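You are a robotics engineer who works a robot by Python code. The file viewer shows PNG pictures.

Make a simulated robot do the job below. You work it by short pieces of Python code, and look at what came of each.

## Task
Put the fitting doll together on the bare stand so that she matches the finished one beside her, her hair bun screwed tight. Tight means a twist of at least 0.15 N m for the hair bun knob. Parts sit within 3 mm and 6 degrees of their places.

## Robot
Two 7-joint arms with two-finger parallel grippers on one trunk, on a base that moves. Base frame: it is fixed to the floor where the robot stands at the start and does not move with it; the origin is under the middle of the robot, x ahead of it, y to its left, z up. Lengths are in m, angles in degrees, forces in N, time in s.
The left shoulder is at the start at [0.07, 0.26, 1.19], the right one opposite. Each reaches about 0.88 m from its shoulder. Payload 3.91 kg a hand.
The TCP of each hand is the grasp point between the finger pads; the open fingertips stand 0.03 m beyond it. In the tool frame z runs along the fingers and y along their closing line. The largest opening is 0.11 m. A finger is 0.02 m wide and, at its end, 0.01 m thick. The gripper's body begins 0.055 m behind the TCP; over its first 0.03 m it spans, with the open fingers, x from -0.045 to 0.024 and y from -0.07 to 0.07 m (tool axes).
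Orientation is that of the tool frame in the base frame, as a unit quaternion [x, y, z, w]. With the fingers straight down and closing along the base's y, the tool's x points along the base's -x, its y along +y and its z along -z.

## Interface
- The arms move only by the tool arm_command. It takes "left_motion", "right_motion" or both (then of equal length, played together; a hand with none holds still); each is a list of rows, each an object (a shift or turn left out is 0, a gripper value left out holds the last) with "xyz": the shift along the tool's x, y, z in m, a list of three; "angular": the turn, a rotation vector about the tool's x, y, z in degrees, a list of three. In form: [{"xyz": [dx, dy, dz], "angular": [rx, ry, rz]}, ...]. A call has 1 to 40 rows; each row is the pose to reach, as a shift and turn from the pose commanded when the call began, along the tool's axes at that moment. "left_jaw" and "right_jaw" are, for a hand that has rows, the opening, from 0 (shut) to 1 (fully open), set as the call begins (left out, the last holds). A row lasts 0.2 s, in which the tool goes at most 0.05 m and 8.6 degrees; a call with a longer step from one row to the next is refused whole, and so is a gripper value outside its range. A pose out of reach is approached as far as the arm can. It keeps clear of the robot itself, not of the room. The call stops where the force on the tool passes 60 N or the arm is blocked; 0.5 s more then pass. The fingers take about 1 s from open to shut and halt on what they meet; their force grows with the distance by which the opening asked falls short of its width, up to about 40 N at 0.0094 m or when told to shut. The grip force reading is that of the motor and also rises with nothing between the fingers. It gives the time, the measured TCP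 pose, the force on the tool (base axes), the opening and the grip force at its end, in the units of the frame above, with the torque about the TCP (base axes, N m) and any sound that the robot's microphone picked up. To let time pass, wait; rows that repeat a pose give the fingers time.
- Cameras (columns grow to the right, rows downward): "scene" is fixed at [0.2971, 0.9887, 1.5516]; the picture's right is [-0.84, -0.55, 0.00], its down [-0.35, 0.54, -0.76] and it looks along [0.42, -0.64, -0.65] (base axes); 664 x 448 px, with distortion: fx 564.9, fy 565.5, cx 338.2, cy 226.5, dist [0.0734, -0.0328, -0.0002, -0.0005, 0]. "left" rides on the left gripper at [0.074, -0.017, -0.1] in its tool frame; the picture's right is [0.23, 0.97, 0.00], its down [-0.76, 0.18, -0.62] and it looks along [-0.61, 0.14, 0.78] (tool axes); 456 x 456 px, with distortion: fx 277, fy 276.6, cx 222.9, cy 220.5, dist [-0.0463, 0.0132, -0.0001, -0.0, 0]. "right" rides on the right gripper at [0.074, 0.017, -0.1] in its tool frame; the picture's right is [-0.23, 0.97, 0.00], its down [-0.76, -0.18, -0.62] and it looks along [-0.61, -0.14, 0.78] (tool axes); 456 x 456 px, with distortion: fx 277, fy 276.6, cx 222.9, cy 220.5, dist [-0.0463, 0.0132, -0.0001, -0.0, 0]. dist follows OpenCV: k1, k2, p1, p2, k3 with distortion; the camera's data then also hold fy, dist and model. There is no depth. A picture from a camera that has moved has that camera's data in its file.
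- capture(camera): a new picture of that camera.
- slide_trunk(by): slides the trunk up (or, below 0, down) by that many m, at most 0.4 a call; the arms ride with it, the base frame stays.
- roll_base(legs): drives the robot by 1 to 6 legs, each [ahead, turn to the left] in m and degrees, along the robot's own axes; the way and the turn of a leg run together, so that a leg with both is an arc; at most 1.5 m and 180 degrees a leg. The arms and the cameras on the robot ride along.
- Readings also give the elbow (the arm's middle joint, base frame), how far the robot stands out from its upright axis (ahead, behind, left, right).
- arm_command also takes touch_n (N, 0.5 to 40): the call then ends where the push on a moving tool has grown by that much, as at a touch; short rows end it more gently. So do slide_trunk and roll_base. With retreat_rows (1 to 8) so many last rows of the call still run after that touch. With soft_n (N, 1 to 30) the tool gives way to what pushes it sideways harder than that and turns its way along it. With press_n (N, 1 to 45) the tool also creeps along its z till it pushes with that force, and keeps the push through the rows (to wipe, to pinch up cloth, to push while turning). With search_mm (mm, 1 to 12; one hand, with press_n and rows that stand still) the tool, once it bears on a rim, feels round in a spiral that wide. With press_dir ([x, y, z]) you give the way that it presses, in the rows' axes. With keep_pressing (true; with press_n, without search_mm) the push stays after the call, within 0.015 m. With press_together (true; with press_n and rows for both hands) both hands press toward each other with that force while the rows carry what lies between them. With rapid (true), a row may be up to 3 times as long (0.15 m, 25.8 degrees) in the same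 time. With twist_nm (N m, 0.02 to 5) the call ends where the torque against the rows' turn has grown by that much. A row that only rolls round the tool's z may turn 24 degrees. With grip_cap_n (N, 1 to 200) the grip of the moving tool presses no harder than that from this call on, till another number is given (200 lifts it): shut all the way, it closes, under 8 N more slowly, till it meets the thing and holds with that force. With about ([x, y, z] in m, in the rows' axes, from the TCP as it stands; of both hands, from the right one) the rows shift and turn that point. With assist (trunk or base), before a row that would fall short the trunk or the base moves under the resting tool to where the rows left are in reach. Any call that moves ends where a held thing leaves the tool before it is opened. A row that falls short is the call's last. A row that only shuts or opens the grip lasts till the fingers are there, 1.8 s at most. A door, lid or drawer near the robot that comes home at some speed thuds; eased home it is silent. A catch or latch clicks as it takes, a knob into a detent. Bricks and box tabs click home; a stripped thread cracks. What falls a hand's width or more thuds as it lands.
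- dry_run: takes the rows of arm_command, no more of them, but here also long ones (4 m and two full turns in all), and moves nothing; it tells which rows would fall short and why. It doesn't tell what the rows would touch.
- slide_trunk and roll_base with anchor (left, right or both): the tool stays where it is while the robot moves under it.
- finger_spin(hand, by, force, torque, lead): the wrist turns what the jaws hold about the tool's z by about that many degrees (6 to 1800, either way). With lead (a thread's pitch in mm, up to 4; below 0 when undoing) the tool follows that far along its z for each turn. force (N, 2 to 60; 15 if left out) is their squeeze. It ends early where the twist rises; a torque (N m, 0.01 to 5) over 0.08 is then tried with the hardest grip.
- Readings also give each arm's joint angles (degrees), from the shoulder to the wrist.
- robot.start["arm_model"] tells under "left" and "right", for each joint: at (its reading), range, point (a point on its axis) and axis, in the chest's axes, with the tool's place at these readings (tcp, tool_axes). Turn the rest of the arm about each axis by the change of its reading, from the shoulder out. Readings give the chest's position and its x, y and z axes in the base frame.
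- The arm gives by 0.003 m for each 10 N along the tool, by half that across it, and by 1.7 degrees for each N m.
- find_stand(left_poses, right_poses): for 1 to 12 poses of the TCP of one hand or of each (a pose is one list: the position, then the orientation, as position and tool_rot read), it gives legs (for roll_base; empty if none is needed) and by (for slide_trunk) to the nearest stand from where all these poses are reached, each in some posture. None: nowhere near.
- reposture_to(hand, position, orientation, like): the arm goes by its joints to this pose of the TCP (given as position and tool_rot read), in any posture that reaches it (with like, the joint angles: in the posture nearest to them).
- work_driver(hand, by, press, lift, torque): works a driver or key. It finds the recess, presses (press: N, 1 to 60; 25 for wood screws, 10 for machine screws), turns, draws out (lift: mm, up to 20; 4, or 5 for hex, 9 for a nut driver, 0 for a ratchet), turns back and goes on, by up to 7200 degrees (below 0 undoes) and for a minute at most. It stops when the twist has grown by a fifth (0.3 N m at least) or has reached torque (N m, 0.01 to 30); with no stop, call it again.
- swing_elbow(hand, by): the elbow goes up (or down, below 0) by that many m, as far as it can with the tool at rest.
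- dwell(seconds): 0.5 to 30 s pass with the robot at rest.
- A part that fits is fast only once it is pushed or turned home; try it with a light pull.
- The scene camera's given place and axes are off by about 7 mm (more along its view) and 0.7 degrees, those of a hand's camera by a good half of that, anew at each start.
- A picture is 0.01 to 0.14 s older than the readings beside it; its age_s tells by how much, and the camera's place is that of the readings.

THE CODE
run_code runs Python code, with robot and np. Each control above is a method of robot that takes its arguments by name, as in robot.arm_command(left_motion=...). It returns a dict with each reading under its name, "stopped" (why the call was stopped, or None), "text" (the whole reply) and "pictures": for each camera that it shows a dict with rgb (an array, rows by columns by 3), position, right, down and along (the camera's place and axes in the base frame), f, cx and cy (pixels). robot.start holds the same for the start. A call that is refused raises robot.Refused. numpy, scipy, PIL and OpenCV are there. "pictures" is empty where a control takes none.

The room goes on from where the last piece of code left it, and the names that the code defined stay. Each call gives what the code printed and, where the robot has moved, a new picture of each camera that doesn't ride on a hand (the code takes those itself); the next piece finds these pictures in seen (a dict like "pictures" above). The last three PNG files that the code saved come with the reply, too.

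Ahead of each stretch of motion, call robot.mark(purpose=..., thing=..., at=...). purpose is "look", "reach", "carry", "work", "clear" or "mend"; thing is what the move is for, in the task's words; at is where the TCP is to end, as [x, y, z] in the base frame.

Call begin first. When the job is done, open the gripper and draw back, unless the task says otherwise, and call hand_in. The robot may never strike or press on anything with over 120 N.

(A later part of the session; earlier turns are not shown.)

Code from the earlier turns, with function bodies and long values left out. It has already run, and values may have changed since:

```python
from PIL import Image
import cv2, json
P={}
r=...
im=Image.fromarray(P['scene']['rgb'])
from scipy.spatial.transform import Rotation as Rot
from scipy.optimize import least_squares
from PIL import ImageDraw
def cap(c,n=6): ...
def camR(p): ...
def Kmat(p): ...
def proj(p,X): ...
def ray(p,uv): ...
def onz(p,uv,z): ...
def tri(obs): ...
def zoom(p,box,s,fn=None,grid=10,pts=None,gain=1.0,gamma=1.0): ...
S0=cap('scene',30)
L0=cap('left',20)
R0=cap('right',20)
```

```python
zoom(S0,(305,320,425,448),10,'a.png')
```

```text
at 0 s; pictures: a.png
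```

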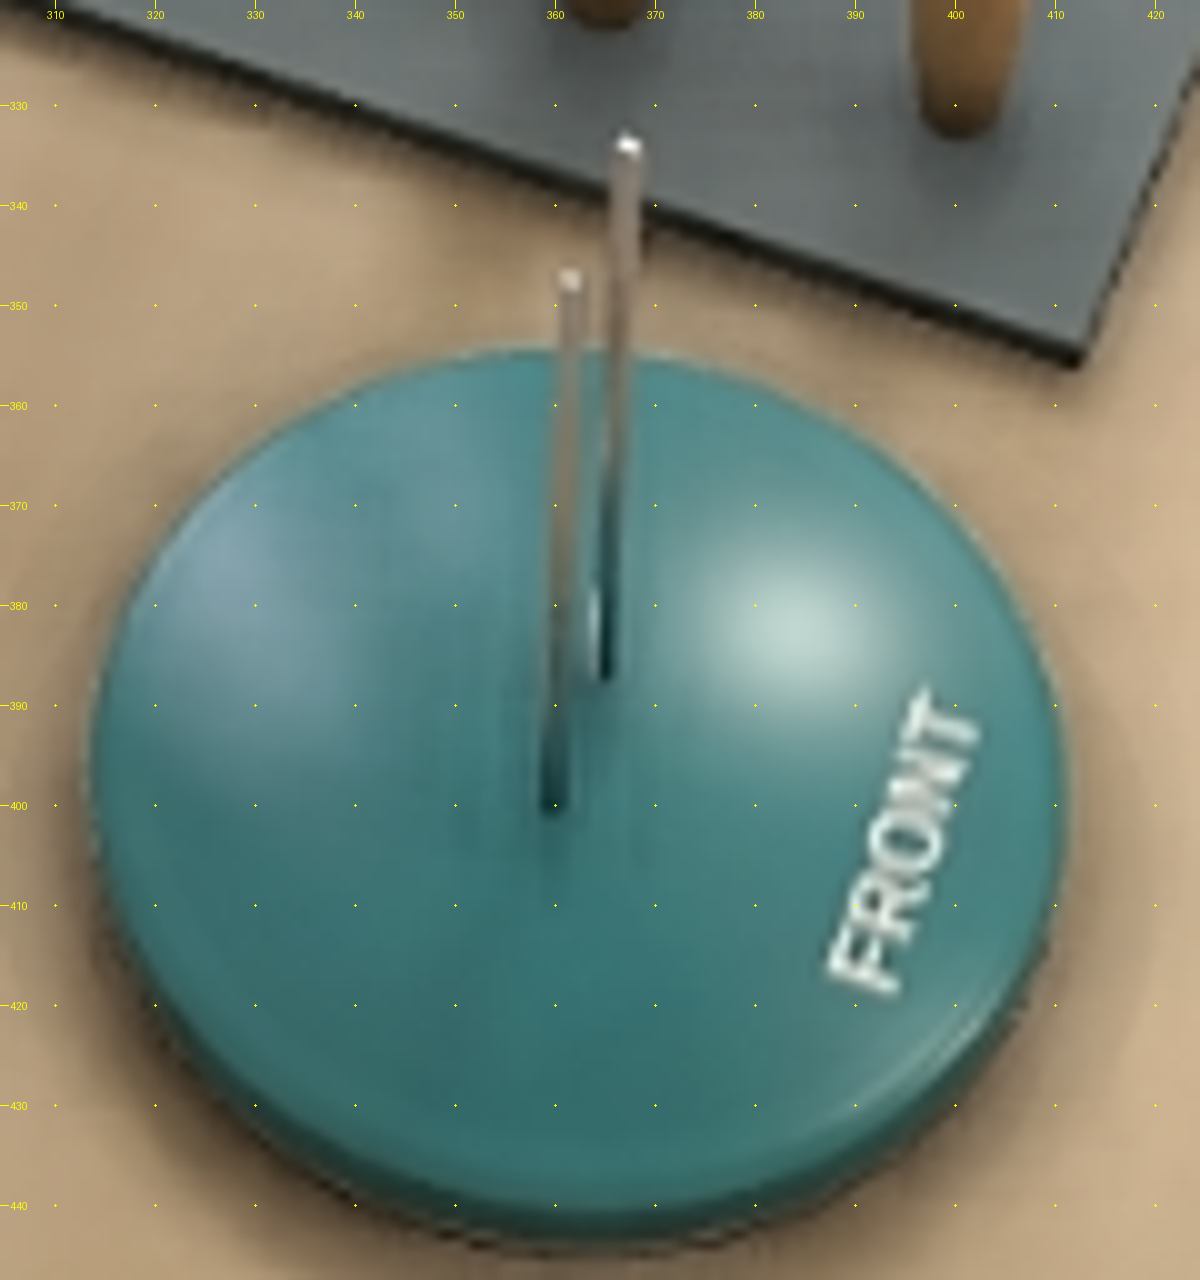

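```python
O0={
'neck':dict(S=(426.5,288.8),L=(125.7,141.8)),
'flower':dict(S=(398.4,294.8),L=(145.3,164.7)),
'shinA':dict(S=(402.1,313.9),L=(184.4,161.0)),
'thighA':dict(S=(365.9,301.4),L=(185.4,197.5)),
'kneeA':dict(S=(358.7,293.7),L=(166.1,200.1)),
'kneeB':dict(S=(311.6,286.3),L=(178.1,235.8)),
'chest':dict(S=(341.9,268.3),L=(153.4,227.4)),
'peg1':dict(S=(335.8,271.7),L=(167.3,233.6)),
'peg2':dict(S=(347.4,252.8),L=(136.5,232.3)),
'shoeA':dict(S=(337,254.1),L=(128.2,230.5)),
'shinB':dict(S=(417.6,203.0),L=(4.9,189.0),R=(318.5,218.3)),
'thighB':dict(S=(448.5,210),R=(309.8,185.5)),
'head':dict(S=(431.6,249.3),R=(396.6,152.7)),
'capA':dict(S=(447,245.8),L=(36.3,134.2)),
'capB':dict(S=(388.5,205.2),R=(315,235.5)),
'c1':dict(S=(412.5,355.0),L=(212.3,129.2)),
'c2':dict(S=(466.5,220.5),R=(271,160.2)),
'r1b':dict(S=(364.7,386.8),L=(268,163.4)),
'r1t':dict(S=(367.3,334.2),L=(280.5,209)),
'r2b':dict(S=(359.7,400.0),L=(283.3,163.4)),
'r2t':dict(S=(361.5,347.5),L=(299.5,208.5)),
'p1':dict(S=(387.8,270),L=(118.2,183.4),R=(431,168.3)),
'p2':dict(S=(411.3,301.8),L=(149,150.3)),
'p3':dict(S=(364.9,243.1),L=(94.5,211.8)),
}
C={'S':S0,'L':L0,'R':R0}
for k,o in O0.items():
    X,e=tri([(C[c],np.array(uv)) for c,uv in o.items()]); print(k,X,e)
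```

```text
neck [0.546  0.3138 0.8093] [array([0.8, 1. ]), array([-0.5,  1.4])]
flower [0.5861 0.3432 0.7963] [array([0.8, 1.1]), array([-0.5,  1.3])]
shinA [0.547  0.4073 0.8309] [array([1. , 1.2]), array([-0.6,  1.5])]
thighA [0.6108 0.4185 0.8332] [array([0.7, 1.2]), array([-0.6,  1.3])]
kneeA [0.6449 0.3853 0.8027] [array([0.6, 1. ]), array([-0.5,  1. ])]
kneeB [0.7257 0.4173 0.8033] [array([0.5, 1.2]), array([-0.6,  1. ])]
chest [0.6902 0.3712 0.8304] [array([0.4, 1. ]), array([-0.5,  0.9])]
peg1 [0.6855 0.3982 0.8463] [array([0.5, 1.2]), array([-0.7,  1.2])]
peg2 [0.6956 0.3445 0.845 ] [array([0.4, 1. ]), array([-0.6,  1. ])]
shoeA [0.7348 0.3195 0.8022] [array([0.3, 0.9]), array([-0.5,  0.8])]
shinB [0.6657 0.1215 0.8307] [array([-0.2, -0.3]), array([-0.7,  2.3]), array([-0.4, -3.1])]
thighB [0.6032 0.1104 0.8339] [array([-0.9, -1.1]), array([-0. , -2.1])]
head [0.5831 0.228  0.8258] [array([-1. , -1.1]), array([ 0. , -2.1])]
capA [0.5712 0.1691 0.792 ] [array([0.3, 0.4]), array([-0.3,  0.6])]
capB [0.7329 0.1232 0.7999] [array([-0.7, -1.2]), array([ 0. , -1.7])]
c1 [0.5059 0.4405 0.7875] [array([1.4, 1.3]), array([-0.6,  1.9])]
c2 [0.5766 0.0656 0.7873] [array([-1.1, -1.1]), array([-0.1, -2.2])]
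r1b [0.5372 0.5415 0.7982] [array([1.3, 1.4]), array([-0.7,  1.7])]
r1t [0.5378 0.5419 0.9241] [array([1. , 1.3]), array([-0.7,  1.6])]
r2b [0.5312 0.5658 0.7992] [array([1.5, 1.6]), array([-0.7,  1.8])]
r2t [0.5322 0.566  0.9238] [array([1.3, 1.7]), array([-0.9,  2. ])]
p1 [0.6353 0.2984 0.7978] [array([-0.3,  0.1]), array([-0.9,  2.5]), array([-0.1, -3.3])]
p2 [0.5576 0.348  0.7992] [array([0.9, 1.2]), array([-0.6,  1.5])]
p3 [0.7121 0.2518 0.7909] [array([0.4, 1. ]), array([-0.6,  0.9])]
at 0 s; pictures: none, as the robot has not moved
```

```python
import time
def corr(p,x):
    q=dict(p); R=camR(p); R2=Rot.from_rotvec(np.radians(x[3:6])).as_matrix()@R
    q['position']=p['position']+R.T@(x[:3]*1e-3); q['right'],q['down'],q['along']=R2
    return q
keys=list(O0)
X0=np.array([tri([(C[c],np.array(uv)) for c,uv in O0[k].items()])[0] for k in keys])
def res(v):
    cs={c:corr(C[c],v[6*i:6*i+6]) for i,c in enumerate('SLR')}
    X=v[18:].reshape(-1,3); r=[]
    for k,x in zip(keys,X):
        for c,uv in O0[k].items(): r+=list((proj(cs[c],x)-uv)/0.3)
    r+=list(v[0:3]/[4,4,6])+list(v[3:6]/0.45)+list(v[6:9]/2.3)+list(v[9:12]/0.25)+list(v[12:15]/2.3)+list(v[15:18]/0.25)
    D=dict(zip(keys,X))
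    r+=list((D['r1b']-D['r1t'])[:2]/3e-4)+list((D['r2b']-D['r2t'])[:2]/3e-4)
    for a,b in [('shinA','shinB'),('thighA','thighB'),('kneeA','kneeB'),('c1','c2'),('r1t','r2t'),('r1b','r2b'),('peg1','peg2'),('capA','capB')]:
        r.append((D[a][2]-D[b][2])/4e-4)
    return np.array(r)
s=least_squares(res,np.r_[np.zeros(18),X0.ravel()],x_scale=np.r_[np.ones(18),np.ones(X0.size)*1e-3],loss='soft_l1')
print(s.x[:18].reshape(3,6),s.cost)
Cc={c:corr(C[c],s.x[6*i:6*i+6]) for i,c in enumerate('SLR')}
W=dict(zip(keys,s.x[18:].reshape(-1,3)))
for k in keys: print(k,W[k],[np.round(proj(Cc[c],W[k])-uv,1) for c,uv in O0[k].items()])
Sc=Cc['S']
zb=W['c1'][2]; zt=zb-0.005
print('table edge',[onz(Sc,u,zt) for u in [(431,447),(458,340),(476,245)]],[onz(Cc['L'],u,zt) for u in [(5,91),(220,88),(450,88)]])
print('board',onz(Sc,(245.5,298),zb),onz(Sc,(334,186.5),zb))
print('doll base',onz(Sc,(107,367),W['r1b'][2]))
for n,u,z in [('pelvis',(287.8,269.6),zb+.03),('arm1post',(307.3,249.5),zb),('arm2post',(327.6,220),zb),('waist',(339.6,195.8),zb+.015),('hair',(364.2,224.4),zb+.02),('bun',(420,228),zb+.027),('shoeB',(383.8,252),W['shoeA'][2])]:
    print(n,onz(Sc,u,z))
```

```text
[[ 1.2892  0.4491 -5.0486 -0.0935  0.1669  0.1633]
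 [-1.5538  2.3958  2.2453  0.3423  0.1088  0.0227]
 [ 0.0617 -2.1247 -1.409  -0.1523 -0.0173  0.0547]] 8.010066048389373
neck [0.5485 0.3139 0.8122] [array([0., 0.]), array([-0.,  0.])]
flower [0.5889 0.3431 0.7988] [array([0., 0.]), array([-0.,  0.])]
shinA [0.5499 0.4067 0.8324] [array([-0.,  0.]), array([-0., -0.])]
thighA [0.6139 0.4179 0.8347] [array([-0.1,  0. ]), array([-0. , -0.1])]
kneeA [0.6479 0.3849 0.8048] [array([-0.1, -0.2]), array([ 0.1, -0.2])]
kneeB [0.7292 0.4168 0.8048] [array([-0., -0.]), array([ 0., -0.])]
chest [0.6932 0.3709 0.8325] [array([-0. , -0.1]), array([ 0. , -0.1])]
peg1 [0.6886 0.3977 0.8478] [array([-0. ,  0.2]), array([-0.1,  0.1])]
peg2 [0.6981 0.3445 0.8478] [array([ 0.1, -0. ]), array([0. , 0.1])]
shoeA [0.7379 0.3194 0.8047] [array([-0. , -0.1]), array([ 0. , -0.1])]
shinB [0.6665 0.1224 0.8324] [array([0.1, 0.2]), array([-0.1,  0.1]), array([0. , 0.1])]
thighB [0.6024 0.1109 0.8346] [array([0.1, 0. ]), array([0., 0.])]
head [0.5819 0.2285 0.8264] [array([-0., -0.]), array([-0., -0.])]
capA [0.5724 0.1726 0.7993] [array([-0. , -0.6]), array([ 0.1, -0.2])]
capB [0.733  0.1239 0.7994] [array([-0. ,  0.1]), array([-0.,  0.])]
c1 [0.509  0.4397 0.7883] [array([0.1, 0.1]), array([-0. ,  0.1])]
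c2 [0.5757 0.0661 0.7883] [array([-0.1, -0.1]), array([-0. , -0.1])]
r1b [0.5405 0.5409 0.7985] [array([-0.1, -0.1]), array([ 0.2, -0. ])]
r1t [0.5405 0.541  0.9244] [array([-0.1, -0.1]), array([-0. , -0.2])]
r2b [0.5348 0.5651 0.7985] [array([-0.1,  0.1]), array([-0.1,  0. ])]
r2t [0.5348 0.5651 0.9244] [array([0.3, 0.1]), array([0. , 0.2])]
p1 [0.6358 0.2989 0.7996] [array([0. , 0.1]), array([-0. ,  0.1]), array([-0., -0.])]
p2 [0.5603 0.3478 0.8016] [array([0.1, 0.1]), array([-0. ,  0.1])]
p3 [0.7146 0.2522 0.7943] [array([0. , 0.1]), array([-0. ,  0.1])]
table edge [array([0.4145, 0.5643, 0.7833]), array([0.4606, 0.3656, 0.7833]), array([0.5296, 0.1224, 0.7833])] [array([0.521 , 0.1282, 0.7833]), array([0.4483, 0.4383, 0.7833]), array([0.3675, 0.7664, 0.7833])]
board [0.8225 0.4941 0.7883] [0.8782 0.1189 0.7883]
doll base [0.9022 0.732  0.7985]
pelvis [0.7827 0.4167 0.8183]
arm1post [0.8047 0.3262 0.7883]
arm2post [0.8228 0.2269 0.7883]
waist [0.8373 0.158  0.8033]
hair [0.7381 0.2173 0.8083]
bun [0.6339 0.1723 0.8153]
shoeB [0.6647 0.2642 0.8047]
at 0 s; pictures: none, as the robot has not moved
```

```python
def fit_circle_px(p,uvs,z):
    X=np.array([onz(p,u,z)[:2] for u in uvs]); A=np.c_[2*X,np.ones(len(X))]; s=np.linalg.lstsq(A,(X**2).sum(1),rcond=None)[0]
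    return s[:2],np.sqrt(s[2]+s[0]**2+s[1]**2)
print(fit_circle_px(Sc,[(57.3,380),(70,353.5),(125,329.3),(150,339),(158.5,358),(140,392),(95,408.5),(68,400)],0.796))
print(fit_circle_px(Sc,[(313.3,395),(330,364),(360,354),(395,368),(411,400),(395,431),(362,440.5),(328,428)],0.796))
c,_=fit_circle_px(Sc,[(57.3,380),(70,353.5),(125,329.3),(150,339),(158.5,358),(140,392),(95,408.5),(68,400)],0.796)
pts=proj(Sc,[[c[0],c[1],0.7985+h] for h in np.arange(0,0.33,0.01)])
print(np.c_[np.arange(0,330,10),pts])
zoom(S0,(20,200,170,420),7,'c.png',gamma=0.7,pts=pts)
for h in (0.0,):
    for n,u in [('pelvis rod tip',(282.7,202.5))]:
        for z in np.arange(0.94,1.0,0.01): print(n,z,onz(Sc,u,z))
for z in np.arange(0.86,0.92,0.01): print(z,onz(Sc,(305,207.9),z),onz(Sc,(327.3,179.5),z))
Image.fromarray(S0['rgb']).resize((1660,1120),Image.BICUBIC).save('a.png')
```

```text
(array([0.9016, 0.7284]), np.float64(0.07480263237397458))
(array([0.5377, 0.5539]), np.float64(0.07465096793408765))
[[  0.     109.0726 365.5748]
 [ 10.     107.4521 361.7096]
 [ 20.     105.807  357.7901]
 [ 30.     104.1367 353.815 ]
 [ 40.     102.4405 349.7831]
 [ 50.     100.7179 345.693 ]
 [ 60.      98.9681 341.5434]
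 [ 70.      97.1905 337.333 ]
 [ 80.      95.3844 333.0602]
 [ 90.      93.549  328.7236]
 [100.      91.6835 324.3216]
 [110.      89.7873 319.8526]
 [120.      87.8595 315.315 ]
 [130.      85.8992 310.7071]
 [140.      83.9055 306.0271]
 [150.      81.8776 301.2731]
 [160.      79.8146 296.4432]
 [170.      77.7154 291.5355]
 [180.      75.5791 286.5479]
 [190.      73.4046 281.4783]
 [200.      71.1908 276.3244]
 [210.      68.9366 271.0841]
 [220.      66.641  265.7548]
 [230.      64.3025 260.3342]
 [240.      61.9201 254.8196]
 [250.      59.4924 249.2085]
 [260.      57.018  243.4979]
 [270.      54.4957 237.6851]
 [280.      51.9239 231.767 ]
 [290.      49.3011 225.7405]
 [300.      46.6258 219.6024]
 [310.      43.8964 213.3493]
 [320.      41.1112 206.9776]]
pelvis rod tip 0.94 [0.812  0.3816 0.94  ]
pelvis rod tip 0.95 [0.8035 0.3916 0.95  ]
pelvis rod tip 0.96 [0.7951 0.4015 0.96  ]
pelvis rod tip 0.97 [0.7867 0.4114 0.97  ]
pelvis rod tip 0.98 [0.7782 0.4213 0.98  ]
pelvis rod tip 0.99 [0.7698 0.4313 0.99  ]
pelvis rod tip 1.0 [0.7614 0.4412 1.    ]
0.86 [0.8319 0.2918 0.86  ] [0.8492 0.1875 0.86  ]
0.87 [0.8241 0.3019 0.87  ] [0.8412 0.1991 0.87  ]
0.88 [0.8164 0.312  0.88  ] [0.8332 0.2106 0.88  ]
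0.89 [0.8086 0.3221 0.89  ] [0.8252 0.2222 0.89  ]
0.9 [0.8009 0.3321 0.9   ] [0.8172 0.2338 0.9   ]
0.91 [0.7931 0.3422 0.91  ] [0.8092 0.2454 0.91  ]
0.92 [0.7854 0.3523 0.92  ] [0.8012 0.2569 0.92  ]
at 0 s; pictures: c.png, a.png
```

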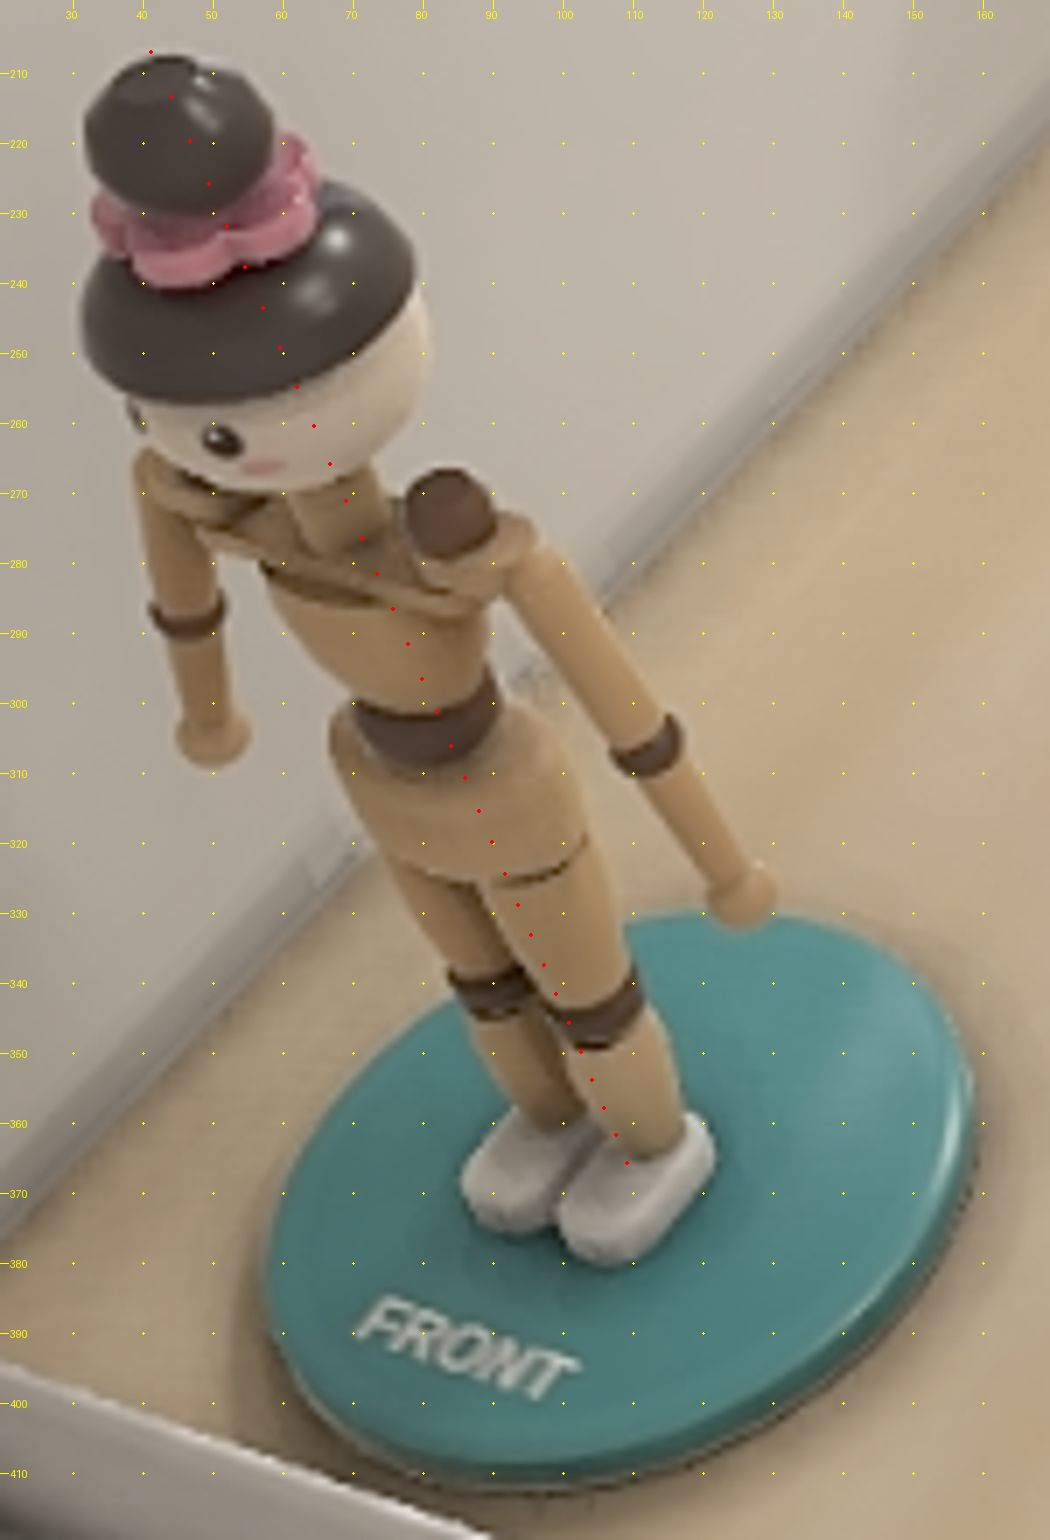

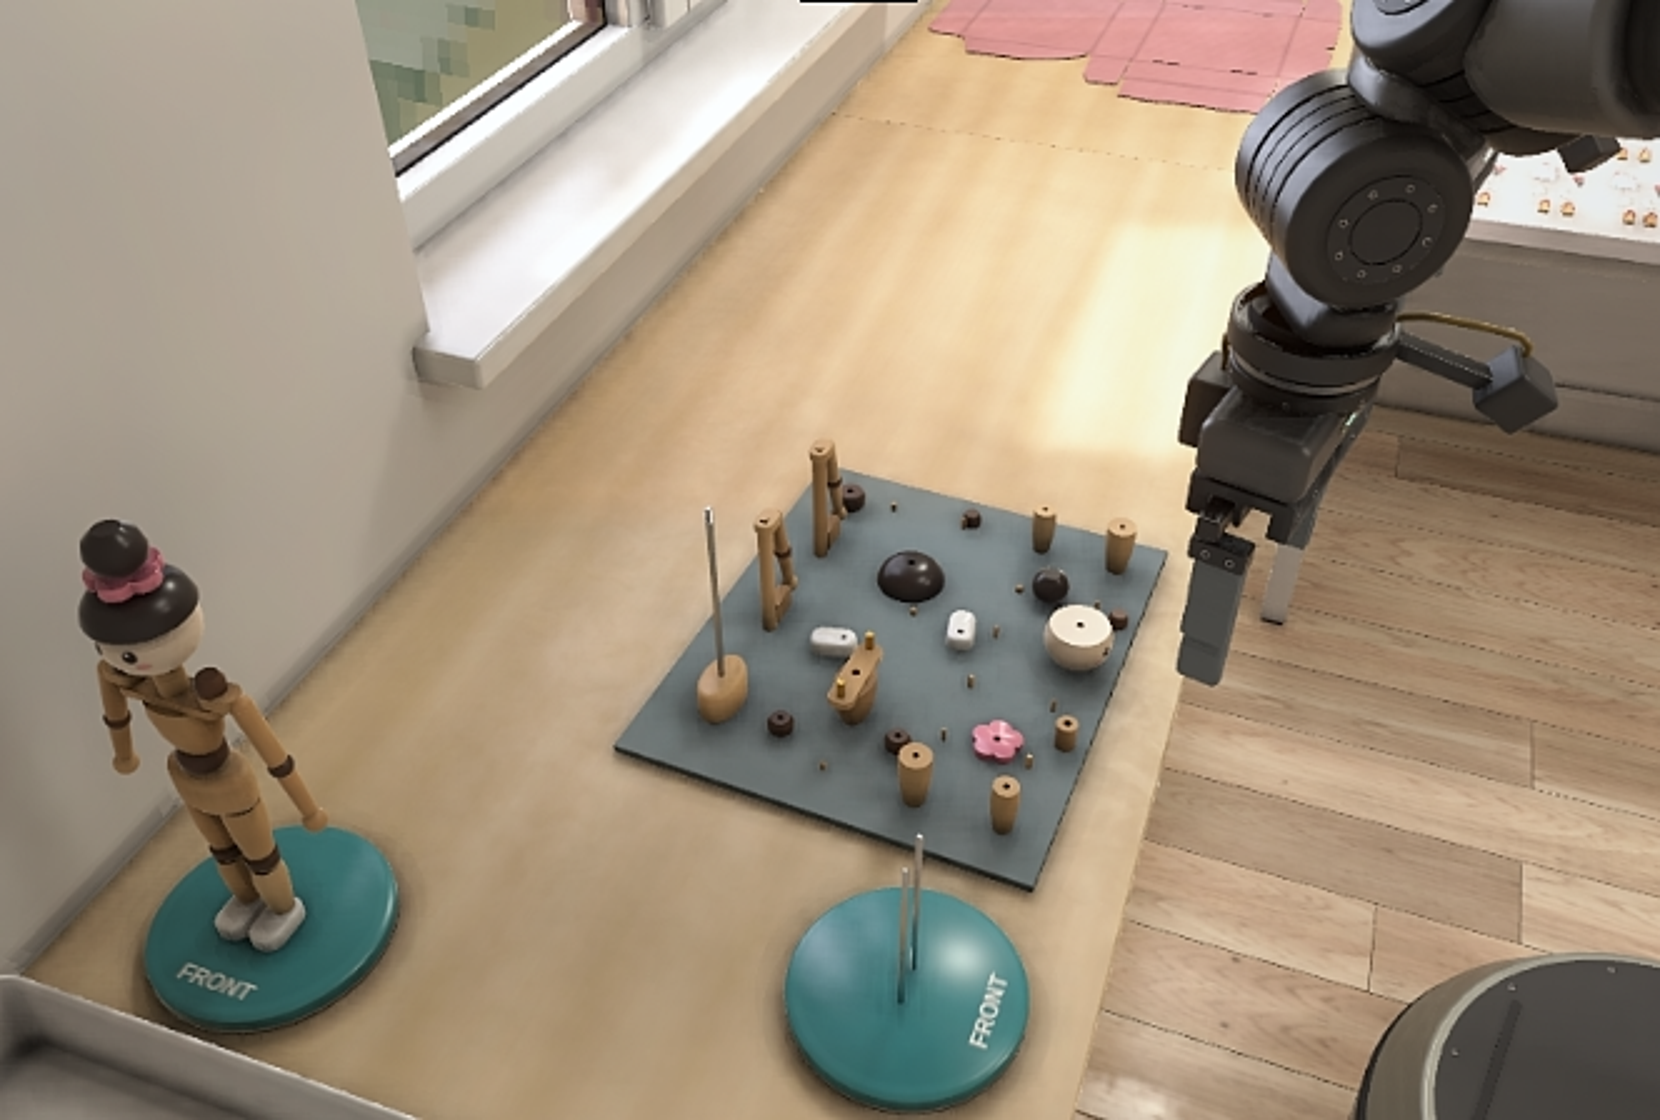

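```python
AM=robot.start['arm_model']
def fk(q,hand='left',full=False):
    m=AM[hand]; R=np.eye(3); t=np.zeros(3); pts=[];axs=[]
    for i in range(7):
        a=np.array(m['axis'][i]);a=a/np.linalg.norm(a);p=np.array(m['point'][i])
        pts.append(R@p+t);axs.append(R@a)
        Ri=Rot.from_rotvec(a*np.radians(q[i]-m['at'][i])).as_matrix()
        t=R@(p-Ri@p)+t; R=R@Ri
    tcp=R@np.array(m['tcp'])+t; Rt=R@np.array(m['tool_axes']).T
    return (tcp,Rt,np.array(pts),np.array(axs)) if full else (tcp,Rt)
def RT(psi,th=0):
    p,t=np.radians([psi,th]); z=np.array([np.sin(t)*np.cos(p),np.sin(t)*np.sin(p),-np.cos(t)]); x=np.array([np.cos(t)*np.cos(p),np.cos(t)*np.sin(p),np.sin(t)])
    return np.stack([x,np.cross(z,x),z],1)
def ik(pos,R,q0,hand='left',it=60):
    rg=np.array(AM[hand]['range']); mid=rg.mean(1); half=(rg[:,1]-rg[:,0])/2; q=np.array(q0,float)
    for k in range(it):
        t,Rt,pts,axs=fk(q,hand,True)
        e=np.r_[pos-t,0.2*Rot.from_matrix(R@Rt.T).as_rotvec()]
        J=np.vstack([np.cross(axs,t-pts).T,0.2*axs.T])
        Jp=J.T@np.linalg.inv(J@J.T+1e-4*np.eye(6))
        u=(q-mid)/half; g=-0.3*u**5
        dq=Jp@e+((np.eye(7)-Jp@J)@g if k<it-5 else 0)
        dq*=min(1,0.3/np.abs(dq).max())
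        q=np.clip(q+np.degrees(dq),rg[:,0],rg[:,1])
    t,Rt=fk(q,hand); err=np.linalg.norm(pos-t)+0.2*np.linalg.norm(Rot.from_matrix(R@Rt.T).as_rotvec())
    return q,err,np.min(np.minimum(q-rg[:,0],rg[:,1]-q))
KP=[('shoeB',(0.66,0.255,0.82),28,25),('rod+',(0.533,0.575,0.83),-77,25),('shoeA',(0.74,0.33,0.82),-55,25),('rod-',(0.543,0.53,0.83),103,25),
('rod-v',(0.54,0.54,0.98),103,0),('rod+v',(0.535,0.565,0.98),-77,0),('thighB',(0.6,0.11,0.85),60,0),('pelvis',(0.78,0.43,0.82),-77,52),('pelvisP',(0.535,0.565,0.95),-77,52),
('waist',(0.837,0.158,0.82),13,0),('waistT',(0.82,0.15,0.82),40,45),('arm2',(0.823,0.22,0.92),100,0),('arm1',(0.805,0.32,0.92),100,0),('armP',(0.53,0.585,1.03),-77,0),('top',(0.538,0.553,1.17),13,0),('waistP',(0.52,0.55,1.12),13,45)]
def evalbase(bx,by,bh,bz=1.19,show=True):
    Rb=Rot.from_euler('z',bh,degrees=True).as_matrix(); out=[]
    for n,p,psi,th in KP:
        pos=Rb.T@(np.array(p)-[bx,by,bz]); R=Rb.T@RT(psi,th); best=None
        for q0 in ([-20,133,22,116,-65,33,np.clip(psi-39,-170,170)],[20,90,0,100,-40,20,np.clip(psi-20,-170,170)]):
            q,e,m=ik(pos,R,q0)
            sc=m if e<2e-3 else -e*1000
            if best is None or sc>best[0]: best=(sc,q)
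        out.append(best[0])
        if show: print(n,round(best[0]),np.round(best[1]))
    return np.round(out)
print([k[0] for k in KP])
for b in [(0.22,0,0),(0.2,0.045,13),(0.24,0.055,13),(0.2,0.1,13),(0.2,0.045,13,1.1),(0.2,0.045,13,1.3)]:
    print(b,evalbase(*b,show=False))
evalbase(0.22,0.05,13)
print([onz(Cc['R'],u,0) for u in [(115,178),(300,85),(452,12)]],[onz(Cc['L'],u,0) for u in [(412,80),(445,0)]])
```

```text
['shoeB', 'rod+', 'shoeA', 'rod-', 'rod-v', 'rod+v', 'thighB', 'pelvis', 'pelvisP', 'waist', 'waistT', 'arm2', 'arm1', 'armP', 'top', 'waistP']
(0.22, 0, 0) [   9.   27.   29.    2.   19.   23.   18.   33.   31. -312. -507. -160.  -48.   20.   10.    0.]
(0.2, 0.045, 13) [-381.   18. -213.  -94.   13.   14. -406. -332.   18. -529. -778. -404. -304.   14.    6.   -8.]
(0.24, 0.055, 13) [  11.   19. -184.  -87.   16.   18.   14. -280.   27. -500. -795. -368. -259.   17.    9.  -79.]
(0.2, 0.1, 13) [  11.   25. -255. -137.   10.   12. -476. -320.   27. -578. -853. -453. -345.   13.    5.  -94.]
(0.2, 0.045, 13, 1.1) [-291.   20. -103.  -15.   12.   12. -341. -206.   25. -479. -673. -384. -284.    9.  -19.    6.]
(0.2, 0.045, 13, 1.3) [   12.    14.    38.  -257.     7.     9.    15.   -10.    14.  -616. -1046.  -470.  -378.    15.    12.   -11.]
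shoeB 12 [  93.    2. -124.  113.  -72.  -30.   37.]
rod+ 19 [  77.   73.  -98.  100.  -60.   16. -153.]
shoeA -198 [-66. 147.  36. 100. -14.   2. -84.]
rod- -89 [-66. 147.  30. 119. -62. -13.  83.]
rod-v 15 [-41. 132.  25. 123. -54.  13.  61.]
rod+v 16 [ -38.  131.   20.  121.  -53.   14. -123.]
thighB 15 [  95.   -8. -113.  106.  -66.   -1.   70.]
pelvis -305 [ -66.  147.   24.   72.   28.   43. -100.]
pelvisP 22 [ -44.  121.   -6.  100.    7.   55. -127.]
waist -513 [-66. 147.  53.  86. -47.  10.   2.]
waistT -786 [-66. 147.  49. 117. -84. -30. 119.]
arm2 -385 [-66. 147.  57.  84. -56.  19.  81.]
arm1 -280 [-66. 147.  52.  82. -56.  21.  70.]
armP 16 [ -29.  131.   17.  119.  -56.   22. -128.]
top 7 [-17. 140.  24. 113. -66.  42. -40.]
waistP -44 [ 10. 121.  -0. 144. -46. -16. -28.]
[array([ 0.9074, -0.619 ,  0.    ]), array([0.6894, 0.2753, 0.    ]), array([0.5649, 0.805 , 0.    ])] [array([0.4127, 1.2225, 0.    ]), array([0.1587, 1.1725, 0.    ])]
at 0 s; pictures: none, as the robot has not moved
```

```python
def evalbase(bx,by,bh,bz=1.19,show=True):
    Rb=Rot.from_euler('z',bh,degrees=True).as_matrix(); out=[]
    for n,p,psi,th in KP:
        pos=Rb.T@(np.array(p)-[bx,by,bz]); R=Rb.T@RT(psi,th); best=None
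        for q0 in ([100,30,-100,100,-60,10,np.clip(psi-bh-30,-170,170)],[100,50,-120,90,-30,40,np.clip(psi-bh-30,-170,170)]):
            q,e,m=ik(pos,R,q0,it=50)
            sc=m if e<2e-3 else -e*1000
            if best is None or sc>best[0]: best=(sc,q)
        out.append(best[0])
        if show: print(n,round(best[0]),np.round(best[1]),fk(best[1],full=True)[2][3])
    return np.round(out)
print([k[0] for k in KP])
for b in [(0.22,0,0),(0.22,-0.05,0),(0.2,-0.05,-10),(0.25,0,0),(0.22,0,0,1.1),(0.22,0,0,1.02),(0.22,0,0,1.27),(0.22,0.05,0,1.1),(0.22,0.0,13,1.1)]:
    print(b,evalbase(*b,show=False))
evalbase(0.22,0.0,0,1.1)
zoom(R0,(0,0,456,260),3,'a.png',grid=20)
zoom(L0,(228,0,456,300),4,'b.png',grid=20)
```

```text
['shoeB', 'rod+', 'shoeA', 'rod-', 'rod-v', 'rod+v', 'thighB', 'pelvis', 'pelvisP', 'waist', 'waistT', 'arm2', 'arm1', 'armP', 'top', 'waistP']
(0.22, 0, 0) [   9.   10.   31.    0. -159. -171.   18.   33.   35.   15.    2.   14.   13. -344. -182.    0.]
(0.22, -0.05, 0) [   9.    0.   31.   -7. -174. -142.   16.   26. -106.   15.    4.   13.   12. -431. -230.   10.]
(0.2, -0.05, -10) [   7.   27.   35.  -19.   25.   20.   10.   30.   38.   15.    3.   12.    9.   15. -547.    9.]
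(0.25, 0, 0) [   8.   12.   31.   -8.    0.   19.   14.   30.   33.   16.    2.   15.   13.   21. -255.  -20.]
(0.22, 0, 0, 1.1) [   7.   17.   24.  -15. -273. -364.   14.   31.   27.   15.    4.   13.   11. -334. -231.    7.]
(0.22, 0, 0, 1.02) [   3.   26.   19.  -86. -161. -193.   13.   33.   22.   14.    6.   11.    8. -231. -338. -425.]
(0.22, 0, 0, 1.27) [  10.    8.   39.    6.  -14.   -6.   17.   30.    9.   15.    2.   15.   15.  -31. -312.  -10.]
(0.22, 0.05, 0, 1.1) [  10.   24.   24.   -3. -139. -226.   19.   36.   32.   15.    3.   14.   12. -223. -172. -505.]
(0.22, 0.0, 13, 1.1) [ 14.  12.  26.   3.  -3.  -6.  20.  29.   7.   9.   3.  13.  12.  -8. -93. -85.]
shoeB 7 [ 110.   21. -130.  137.  -73.  -26.   50.] [0.4173 0.3725 0.1038]
rod+ 17 [  17.  105.  -43.  104.  -52.   31. -155.] [0.0696 0.631  0.0804]
shoeA 24 [ 86.  61. -93. 109. -60.  -0. -98.] [ 0.2797  0.5759 -0.0148]
rod- -15 [ 125.   63. -147.  131.  -84.  -11.   75.] [0.2366 0.5903 0.0849]
rod-v -273 [ 157.   82. -119.  123.  -84.   26.   45.] [0.1141 0.6313 0.065 ]
rod+v -364 [ 154.   85. -107.  121.  -84.   26. -142.] [0.1054 0.6342 0.0531]
thighB 14 [ 110.   13. -112.  130.  -65.    4.   84.] [0.4269 0.3186 0.115 ]
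pelvis 31 [  87.   63. -108.   73.  -40.   50. -141.] [ 0.2662  0.5843 -0.0193]
pelvisP 27 [   5.  120.  -53.   98.    1.   70. -131.] [0.0741 0.5993 0.1703]
waist 15 [ 100.   12. -117.   71.  -69.   17.  -17.] [0.4426 0.3088 0.0527]
waistT 4 [ 104.   -6. -132.   92.  -80.  -18.   50.] [0.438  0.1973 0.0686]
arm2 13 [ 114.   20. -121.   81.  -71.   26.   69.] [0.4103 0.3614 0.134 ]
arm1 11 [ 116.   32. -123.   86.  -73.   23.   61.] [0.3786 0.4385 0.1302]
armP -334 [ 170.   79. -129.  113.  -84.   28. -150.] [0.1058 0.6261 0.0935]
top -231 [ 170.   51. -147.  100.  -84.   45.  -67.] [0.1385 0.5455 0.2407]
waistP 7 [ 58. 128. -25. 137. -62.  12. -43.] [-0.1055  0.5646  0.1437]
at 0 s; pictures: a.png, b.png
```

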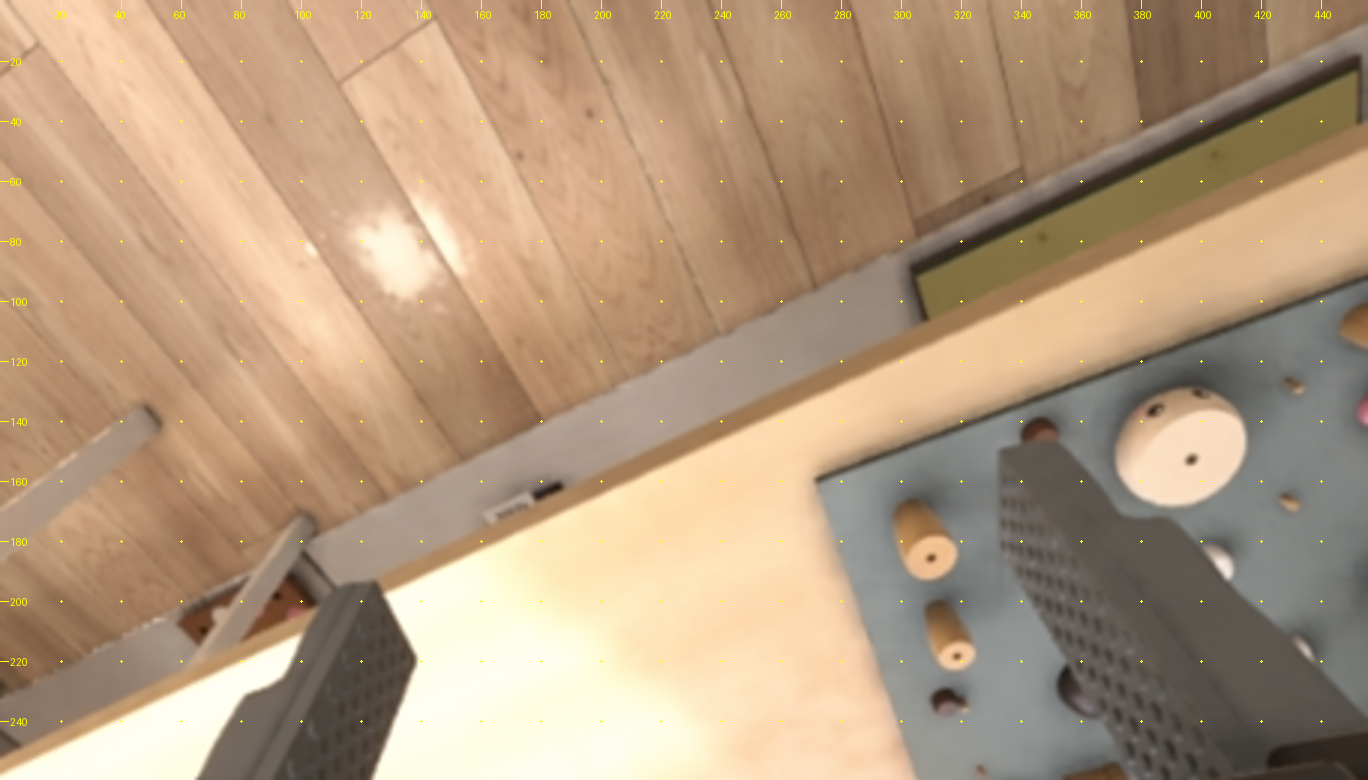

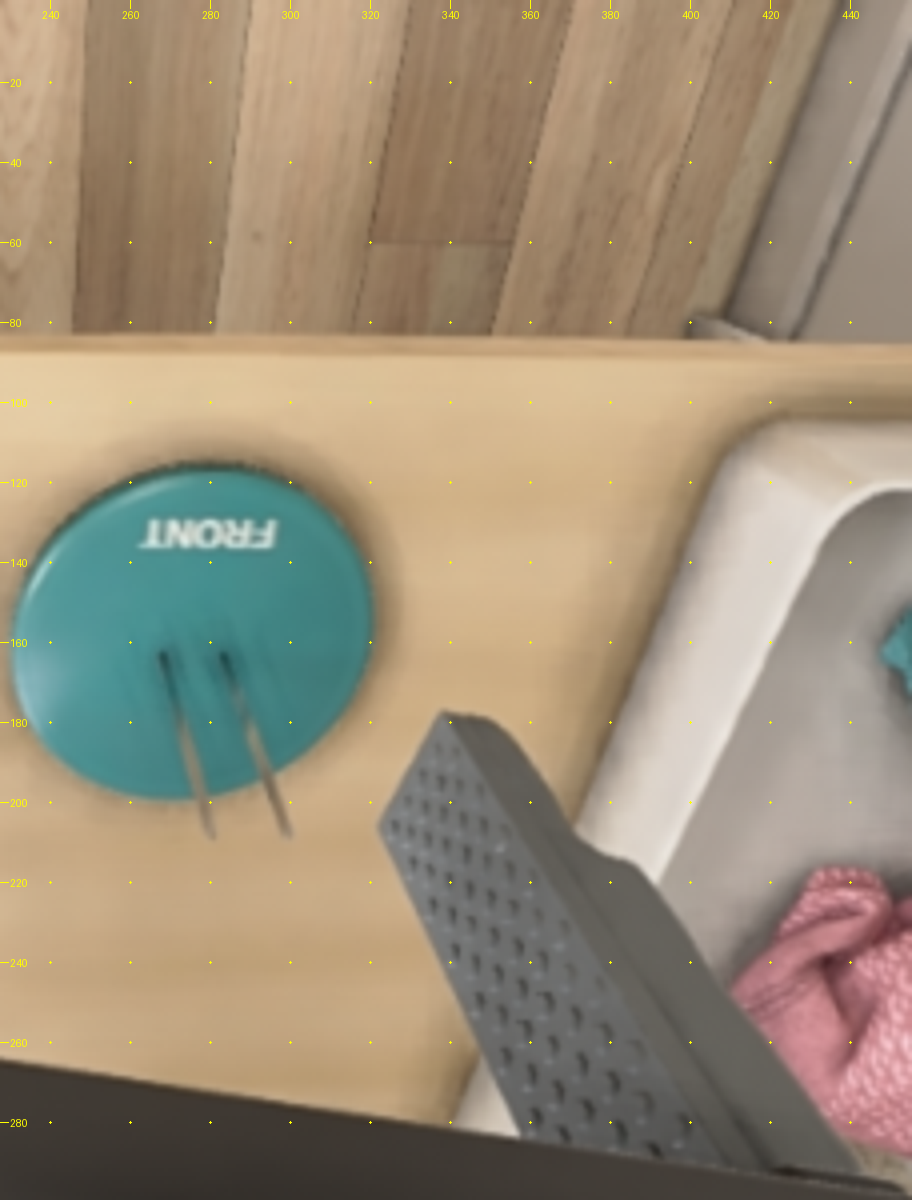

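```python
def fkb(Q,hand='left'):
    m=AM[hand]; n=len(Q); R=np.tile(np.eye(3),(n,1,1)); t=np.zeros((n,3)); pts=[];axs=[]
    for i in range(7):
        a=np.array(m['axis'][i]);a=a/np.linalg.norm(a);p=np.array(m['point'][i])
        pts.append(R@p+t);axs.append(R@a)
        K=np.array([[0,-a[2],a[1]],[a[2],0,-a[0]],[-a[1],a[0],0]]);an=np.radians(Q[:,i]-m['at'][i])[:,None,None]
        Ri=np.eye(3)+np.sin(an)*K+(1-np.cos(an))*(K@K)
        t=np.einsum('nij,nj->ni',R,p-Ri@p)+t; R=R@Ri
    return R@np.array(m['tcp'])+t,R@np.array(m['tool_axes']).T,np.stack(pts,1),np.stack(axs,1)
def ikb(pos,Rd,Q,hand='left',it=40,gain=0.15):
    rg=np.array(AM[hand]['range']); mid=rg.mean(1); half=(rg[:,1]-rg[:,0])/2; Q=Q.copy()
    for k in range(it+1):
        t,Rt,pts,axs=fkb(Q,hand)
        e=np.c_[pos-t,0.2*Rot.from_matrix(Rd@Rt.transpose(0,2,1)).as_rotvec()]
        if k==it: break
        J=np.concatenate([np.cross(axs,t[:,None]-pts),0.2*axs],2).transpose(0,2,1)
        Jp=J.transpose(0,2,1)@np.linalg.inv(J@J.transpose(0,2,1)+1e-4*np.eye(6))
        dq=np.einsum('nij,nj->ni',Jp,e)
        if k<it-6:
            g=gain*(np.exp(-(Q-rg[:,0])/15)-np.exp(-(rg[:,1]-Q)/15))
            dq+=np.einsum('nij,nj->ni',np.eye(7)-Jp@J,g)
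        dq*=np.minimum(1,0.4/(np.abs(dq).max(1)+1e-9))[:,None]
        Q=np.clip(Q+np.degrees(dq),rg[:,0],rg[:,1])
    return Q,np.linalg.norm(e,axis=1),np.minimum(Q-rg[:,0],rg[:,1]-Q).min(1),pts[:,3]
rng=np.random.default_rng(0)
def scan(b,KP,hand='left',N=60,show=False):
    bx,by,bh,bz=b; Rb=Rot.from_euler('z',bh,degrees=True).as_matrix(); rg=np.array(AM[hand]['range'])
    pos=np.repeat([Rb.T@(np.array(k[1])-[bx,by,bz]) for k in KP],N,0); Rd=np.repeat([Rb.T@RT(k[2],k[3]) for k in KP],N,0)
    Q,e,m,el=ikb(pos,Rd,rng.uniform(rg[:,0],rg[:,1],(len(pos),7)),hand)
    fam={'N':(Q[:,1]<92)&(np.abs(Q[:,2])>60),'F':(Q[:,1]>=92),'D':(Q[:,1]<92)&(np.abs(Q[:,2])<=60)}
    for f,msk in fam.items():
        sc=np.where(msk&(e<1.5e-3),m,-1).reshape(len(KP),N)
        print(b,f,' '.join('%3d'%v for v in sc.max(1)))
        if show:
            for i,k in enumerate(KP):
                j=i*N+sc[i].argmax()
                if sc[i].max()>=0: print('   ',k[0],np.round(Q[j]),el[j])
print([k[0] for k in KP])
t0=time.time()
for b in [(0.22,0,0,1.19),(0.22,0,0,1.3),(0.22,0,0,1.42),(0.22,0.1,13,1.19),(0.24,0.1,13,1.3),(0.24,0.1,13,1.42),(0.22,0.15,0,1.3),(0.2,0.25,-15,1.3)]:
    scan(b,KP)
print(time.time()-t0)
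```

```text
['shoeB', 'rod+', 'shoeA', 'rod-', 'rod-v', 'rod+v', 'thighB', 'pelvis', 'pelvisP', 'waist', 'waistT', 'arm2', 'arm1', 'armP', 'top', 'waistP']
(0.22, 0, 0, 1.19) N  13  17  39  18  19  23  19  32  18  23   8  21  19  26  24  -1
(0.22, 0, 0, 1.19) F  -1  24  -1   1  19  23  -1  -1  33  -1  -1  -1  -1  22  10   0
(0.22, 0, 0, 1.19) D   2   5  16  -1  -1  -1  -1  -1  -1   1   9  -1  -1  -1  -1  -1
(0.22, 0, 0, 1.3) N  17  11  47  16  24  27  23  34   3  26  27  22  23  27  22  -1
(0.22, 0, 0, 1.3) F  -1  -1  -1  -1  24  27  -1  -1  26  -1  -1  -1  -1  27  19   0
(0.22, 0, 0, 1.3) D  22   3  28   8   1   5  -1  14   6  19   7   0  -1  -1  -1  -1
(0.22, 0, 0, 1.42) N  47  20  45  29  30  23  27  -1  24  -1  25  28  29  25  22   8
(0.22, 0, 0, 1.42) F  -1  -1  -1  -1  -1   1  -1  -1  -1  -1  -1  -1  -1  23  22   8
(0.22, 0, 0, 1.42) D  43  12  25  31  16  19  19  -1  12   8  15  21  20  17  -1   7
(0.22, 0.1, 13, 1.19) N  14  29  39   9  13  11   7  35  29  -1   8   7  20  12   5  -1
(0.22, 0.1, 13, 1.19) F  -1   4  -1  -1  11  13  -1  -1  22  -1  -1  -1  -1  15   6  -1
(0.22, 0.1, 13, 1.19) D   1  -1   3  -1  -1  -1  -1  -1  19  -1  -1  -1  -1  -1  -1  -1
(0.24, 0.1, 13, 1.3) N  18  23  40  11  16  14   8  34  21  -1   6   9  23  15   9  -1
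(0.24, 0.1, 13, 1.3) F  -1  -1  -1  -1   6   8  -1  -1  -1  -1  -1  -1  -1  16  13  -1
(0.24, 0.1, 13, 1.3) D  18  11  16   0  -1  -1   1  19  12  -1  -1   4   2  -1  -1  -1
(0.24, 0.1, 13, 1.42) N  33  19  41  15  25  26  11  -1  21  -1  -1  -1  18  19  13  -1
(0.24, 0.1, 13, 1.42) F  -1  -1  -1  -1  -1  -1  -1  -1  -1  -1  -1  -1  -1  -1  13  -1
(0.24, 0.1, 13, 1.42) D   2  11  18  20  -1  -1  12  -1  -1  -1  -1   7  17  -1  -1  -1
(0.22, 0.15, 0, 1.3) N  13  26  43  10   5   6  13  37  25   0  12  19  24   5   2  -1
(0.22, 0.15, 0, 1.3) F  -1  -1  -1  -1   5   7  -1  -1  27  -1  -1  -1  -1   5   1  -1
(0.22, 0.15, 0, 1.3) D  14  21  23  -1  -1  -1   1   2  19   8  -1   4  -1  -1  -1  -1
(0.2, 0.25, -15, 1.3) N  12  21  43   9  -1  -1  15  42  16   4  13  23  23  -1  -1  -1
(0.2, 0.25, -15, 1.3) F  -1   7  -1  -1  -1  -1  -1  -1  16  -1  -1  -1  -1  -1  -1  -1
(0.2, 0.25, -15, 1.3) D   7  21  22  -1  -1  -1   3  23  14  14  -1   2  -1  -1  -1  -1
6.706899166107178
at 0 s; pictures: none, as the robot has not moved
```

```python
def st(r): 
    global last
    last=r
    print('t',r['time_s'],'stopped',r['stopped'],'| L',r['left_position'],r['left_tool_rot'],'F',r['left_wrist_force'],'T',r['left_ft_torque'],'w',r['left_grip_width'],'gf',r['left_gripper_force'],'q',r['left_joint angles'],'chest',r['chest position'])
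robot.mark(purpose='reach',thing='doll parts',at=[0.64,0.438,1.22])
r=robot.roll_base(legs=[[0.22,0]]); print(r['text']); r1=r
L1=cap('left',8);R1=cap('right',8);S1=cap('scene',8)
r=robot.slide_trunk(by=0.11); print(r['text']); r2=last=r
L2=cap('left',8);R2=cap('right',8);S2=cap('scene',8)
zoom(L1,(0,0,456,300),4,'a.png',grid=20)
zoom(R1,(150,0,456,290),5,'b.png',grid=20)
zoom(L2,(0,0,456,300),4,'c.png',grid=20)
```

```text
time_s: 2.1
left_position: [0.6329, 0.44, 1.1123]
left_tool_rot: [-0.001, 1.0, 0.0, -0.001]
left_wrist_force: [0.2, -1.0, -0.4]
left_ft_torque: [0.0, 0.03, -0.04]
left_grip_width: 0.1102
left_gripper_force: 0.2
left_joint angles: [-20.8, 133.7, 22.7, 116.8, -65.2, 33.1, 141.1]
left_elbow: [0.4032, 0.5246, 1.429]
right_position: [0.6709, 0.0213, 1.0659]
right_tool_rot: [-0.001, 1.0, -0.001, -0.001]
right_wrist_force: [0.3, 0.0, 0.9]
right_ft_torque: [0.0, 0.04, 0.01]
right_grip_width: 0.11
right_gripper_force: 0.0
right_joint angles: [117.7, -2.0, -99.3, 96.2, -76.5, 26.4, -171.0]
right_elbow: [0.6195, -0.2164, 1.3611]
trunk travel left (down, up): [-0.7, 0.24]
robot x, y, heading: [0.216, 0.0, 0.4]
stands out: [0.504, 0.284, 0.61, 0.323]
chest position: [0.2156, 0.0007, 1.19]
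chest axes: [[1.0, 0.0021, -0.0015], [-0.0021, 1.0, -0.0004], [0.0015, 0.0004, 1.0]]
time_s: 4.0
left_position: [0.6323, 0.4401, 1.2222]
left_tool_rot: [-0.001, 1.0, -0.001, 0.0]
left_wrist_force: [-0.3, 0.1, -0.1]
left_ft_torque: [0.01, -0.02, 0.03]
left_grip_width: 0.1102
left_gripper_force: 0.0
left_joint angles: [-20.9, 133.5, 22.8, 116.9, -65.4, 33.0, 141.2]
left_elbow: [0.4027, 0.5273, 1.5444]
right_position: [0.6692, 0.0206, 1.1757]
right_tool_rot: [-0.001, 1.0, -0.001, 0.0]
right_wrist_force: [-0.1, 0.3, 0.0]
right_ft_torque: [-0.02, -0.01, -0.02]
right_grip_width: 0.11
right_gripper_force: 0.0
right_joint angles: [117.7, -2.0, -99.5, 96.1, -76.4, 26.4, -171.0]
right_elbow: [0.621, -0.2161, 1.4733]
trunk travel left (down, up): [-0.81, 0.13]
robot x, y, heading: [0.2158, 0.0, 0.4]
stands out: [0.503, 0.284, 0.611, 0.323]
chest position: [0.213, 0.0016, 1.3002]
chest axes: [[1.0, 0.0021, -0.0004], [-0.0021, 1.0, -0.0005], [0.0004, 0.0005, 1.0]]
at 4 s; pictures: scene, a.png, b.png, c.png
```

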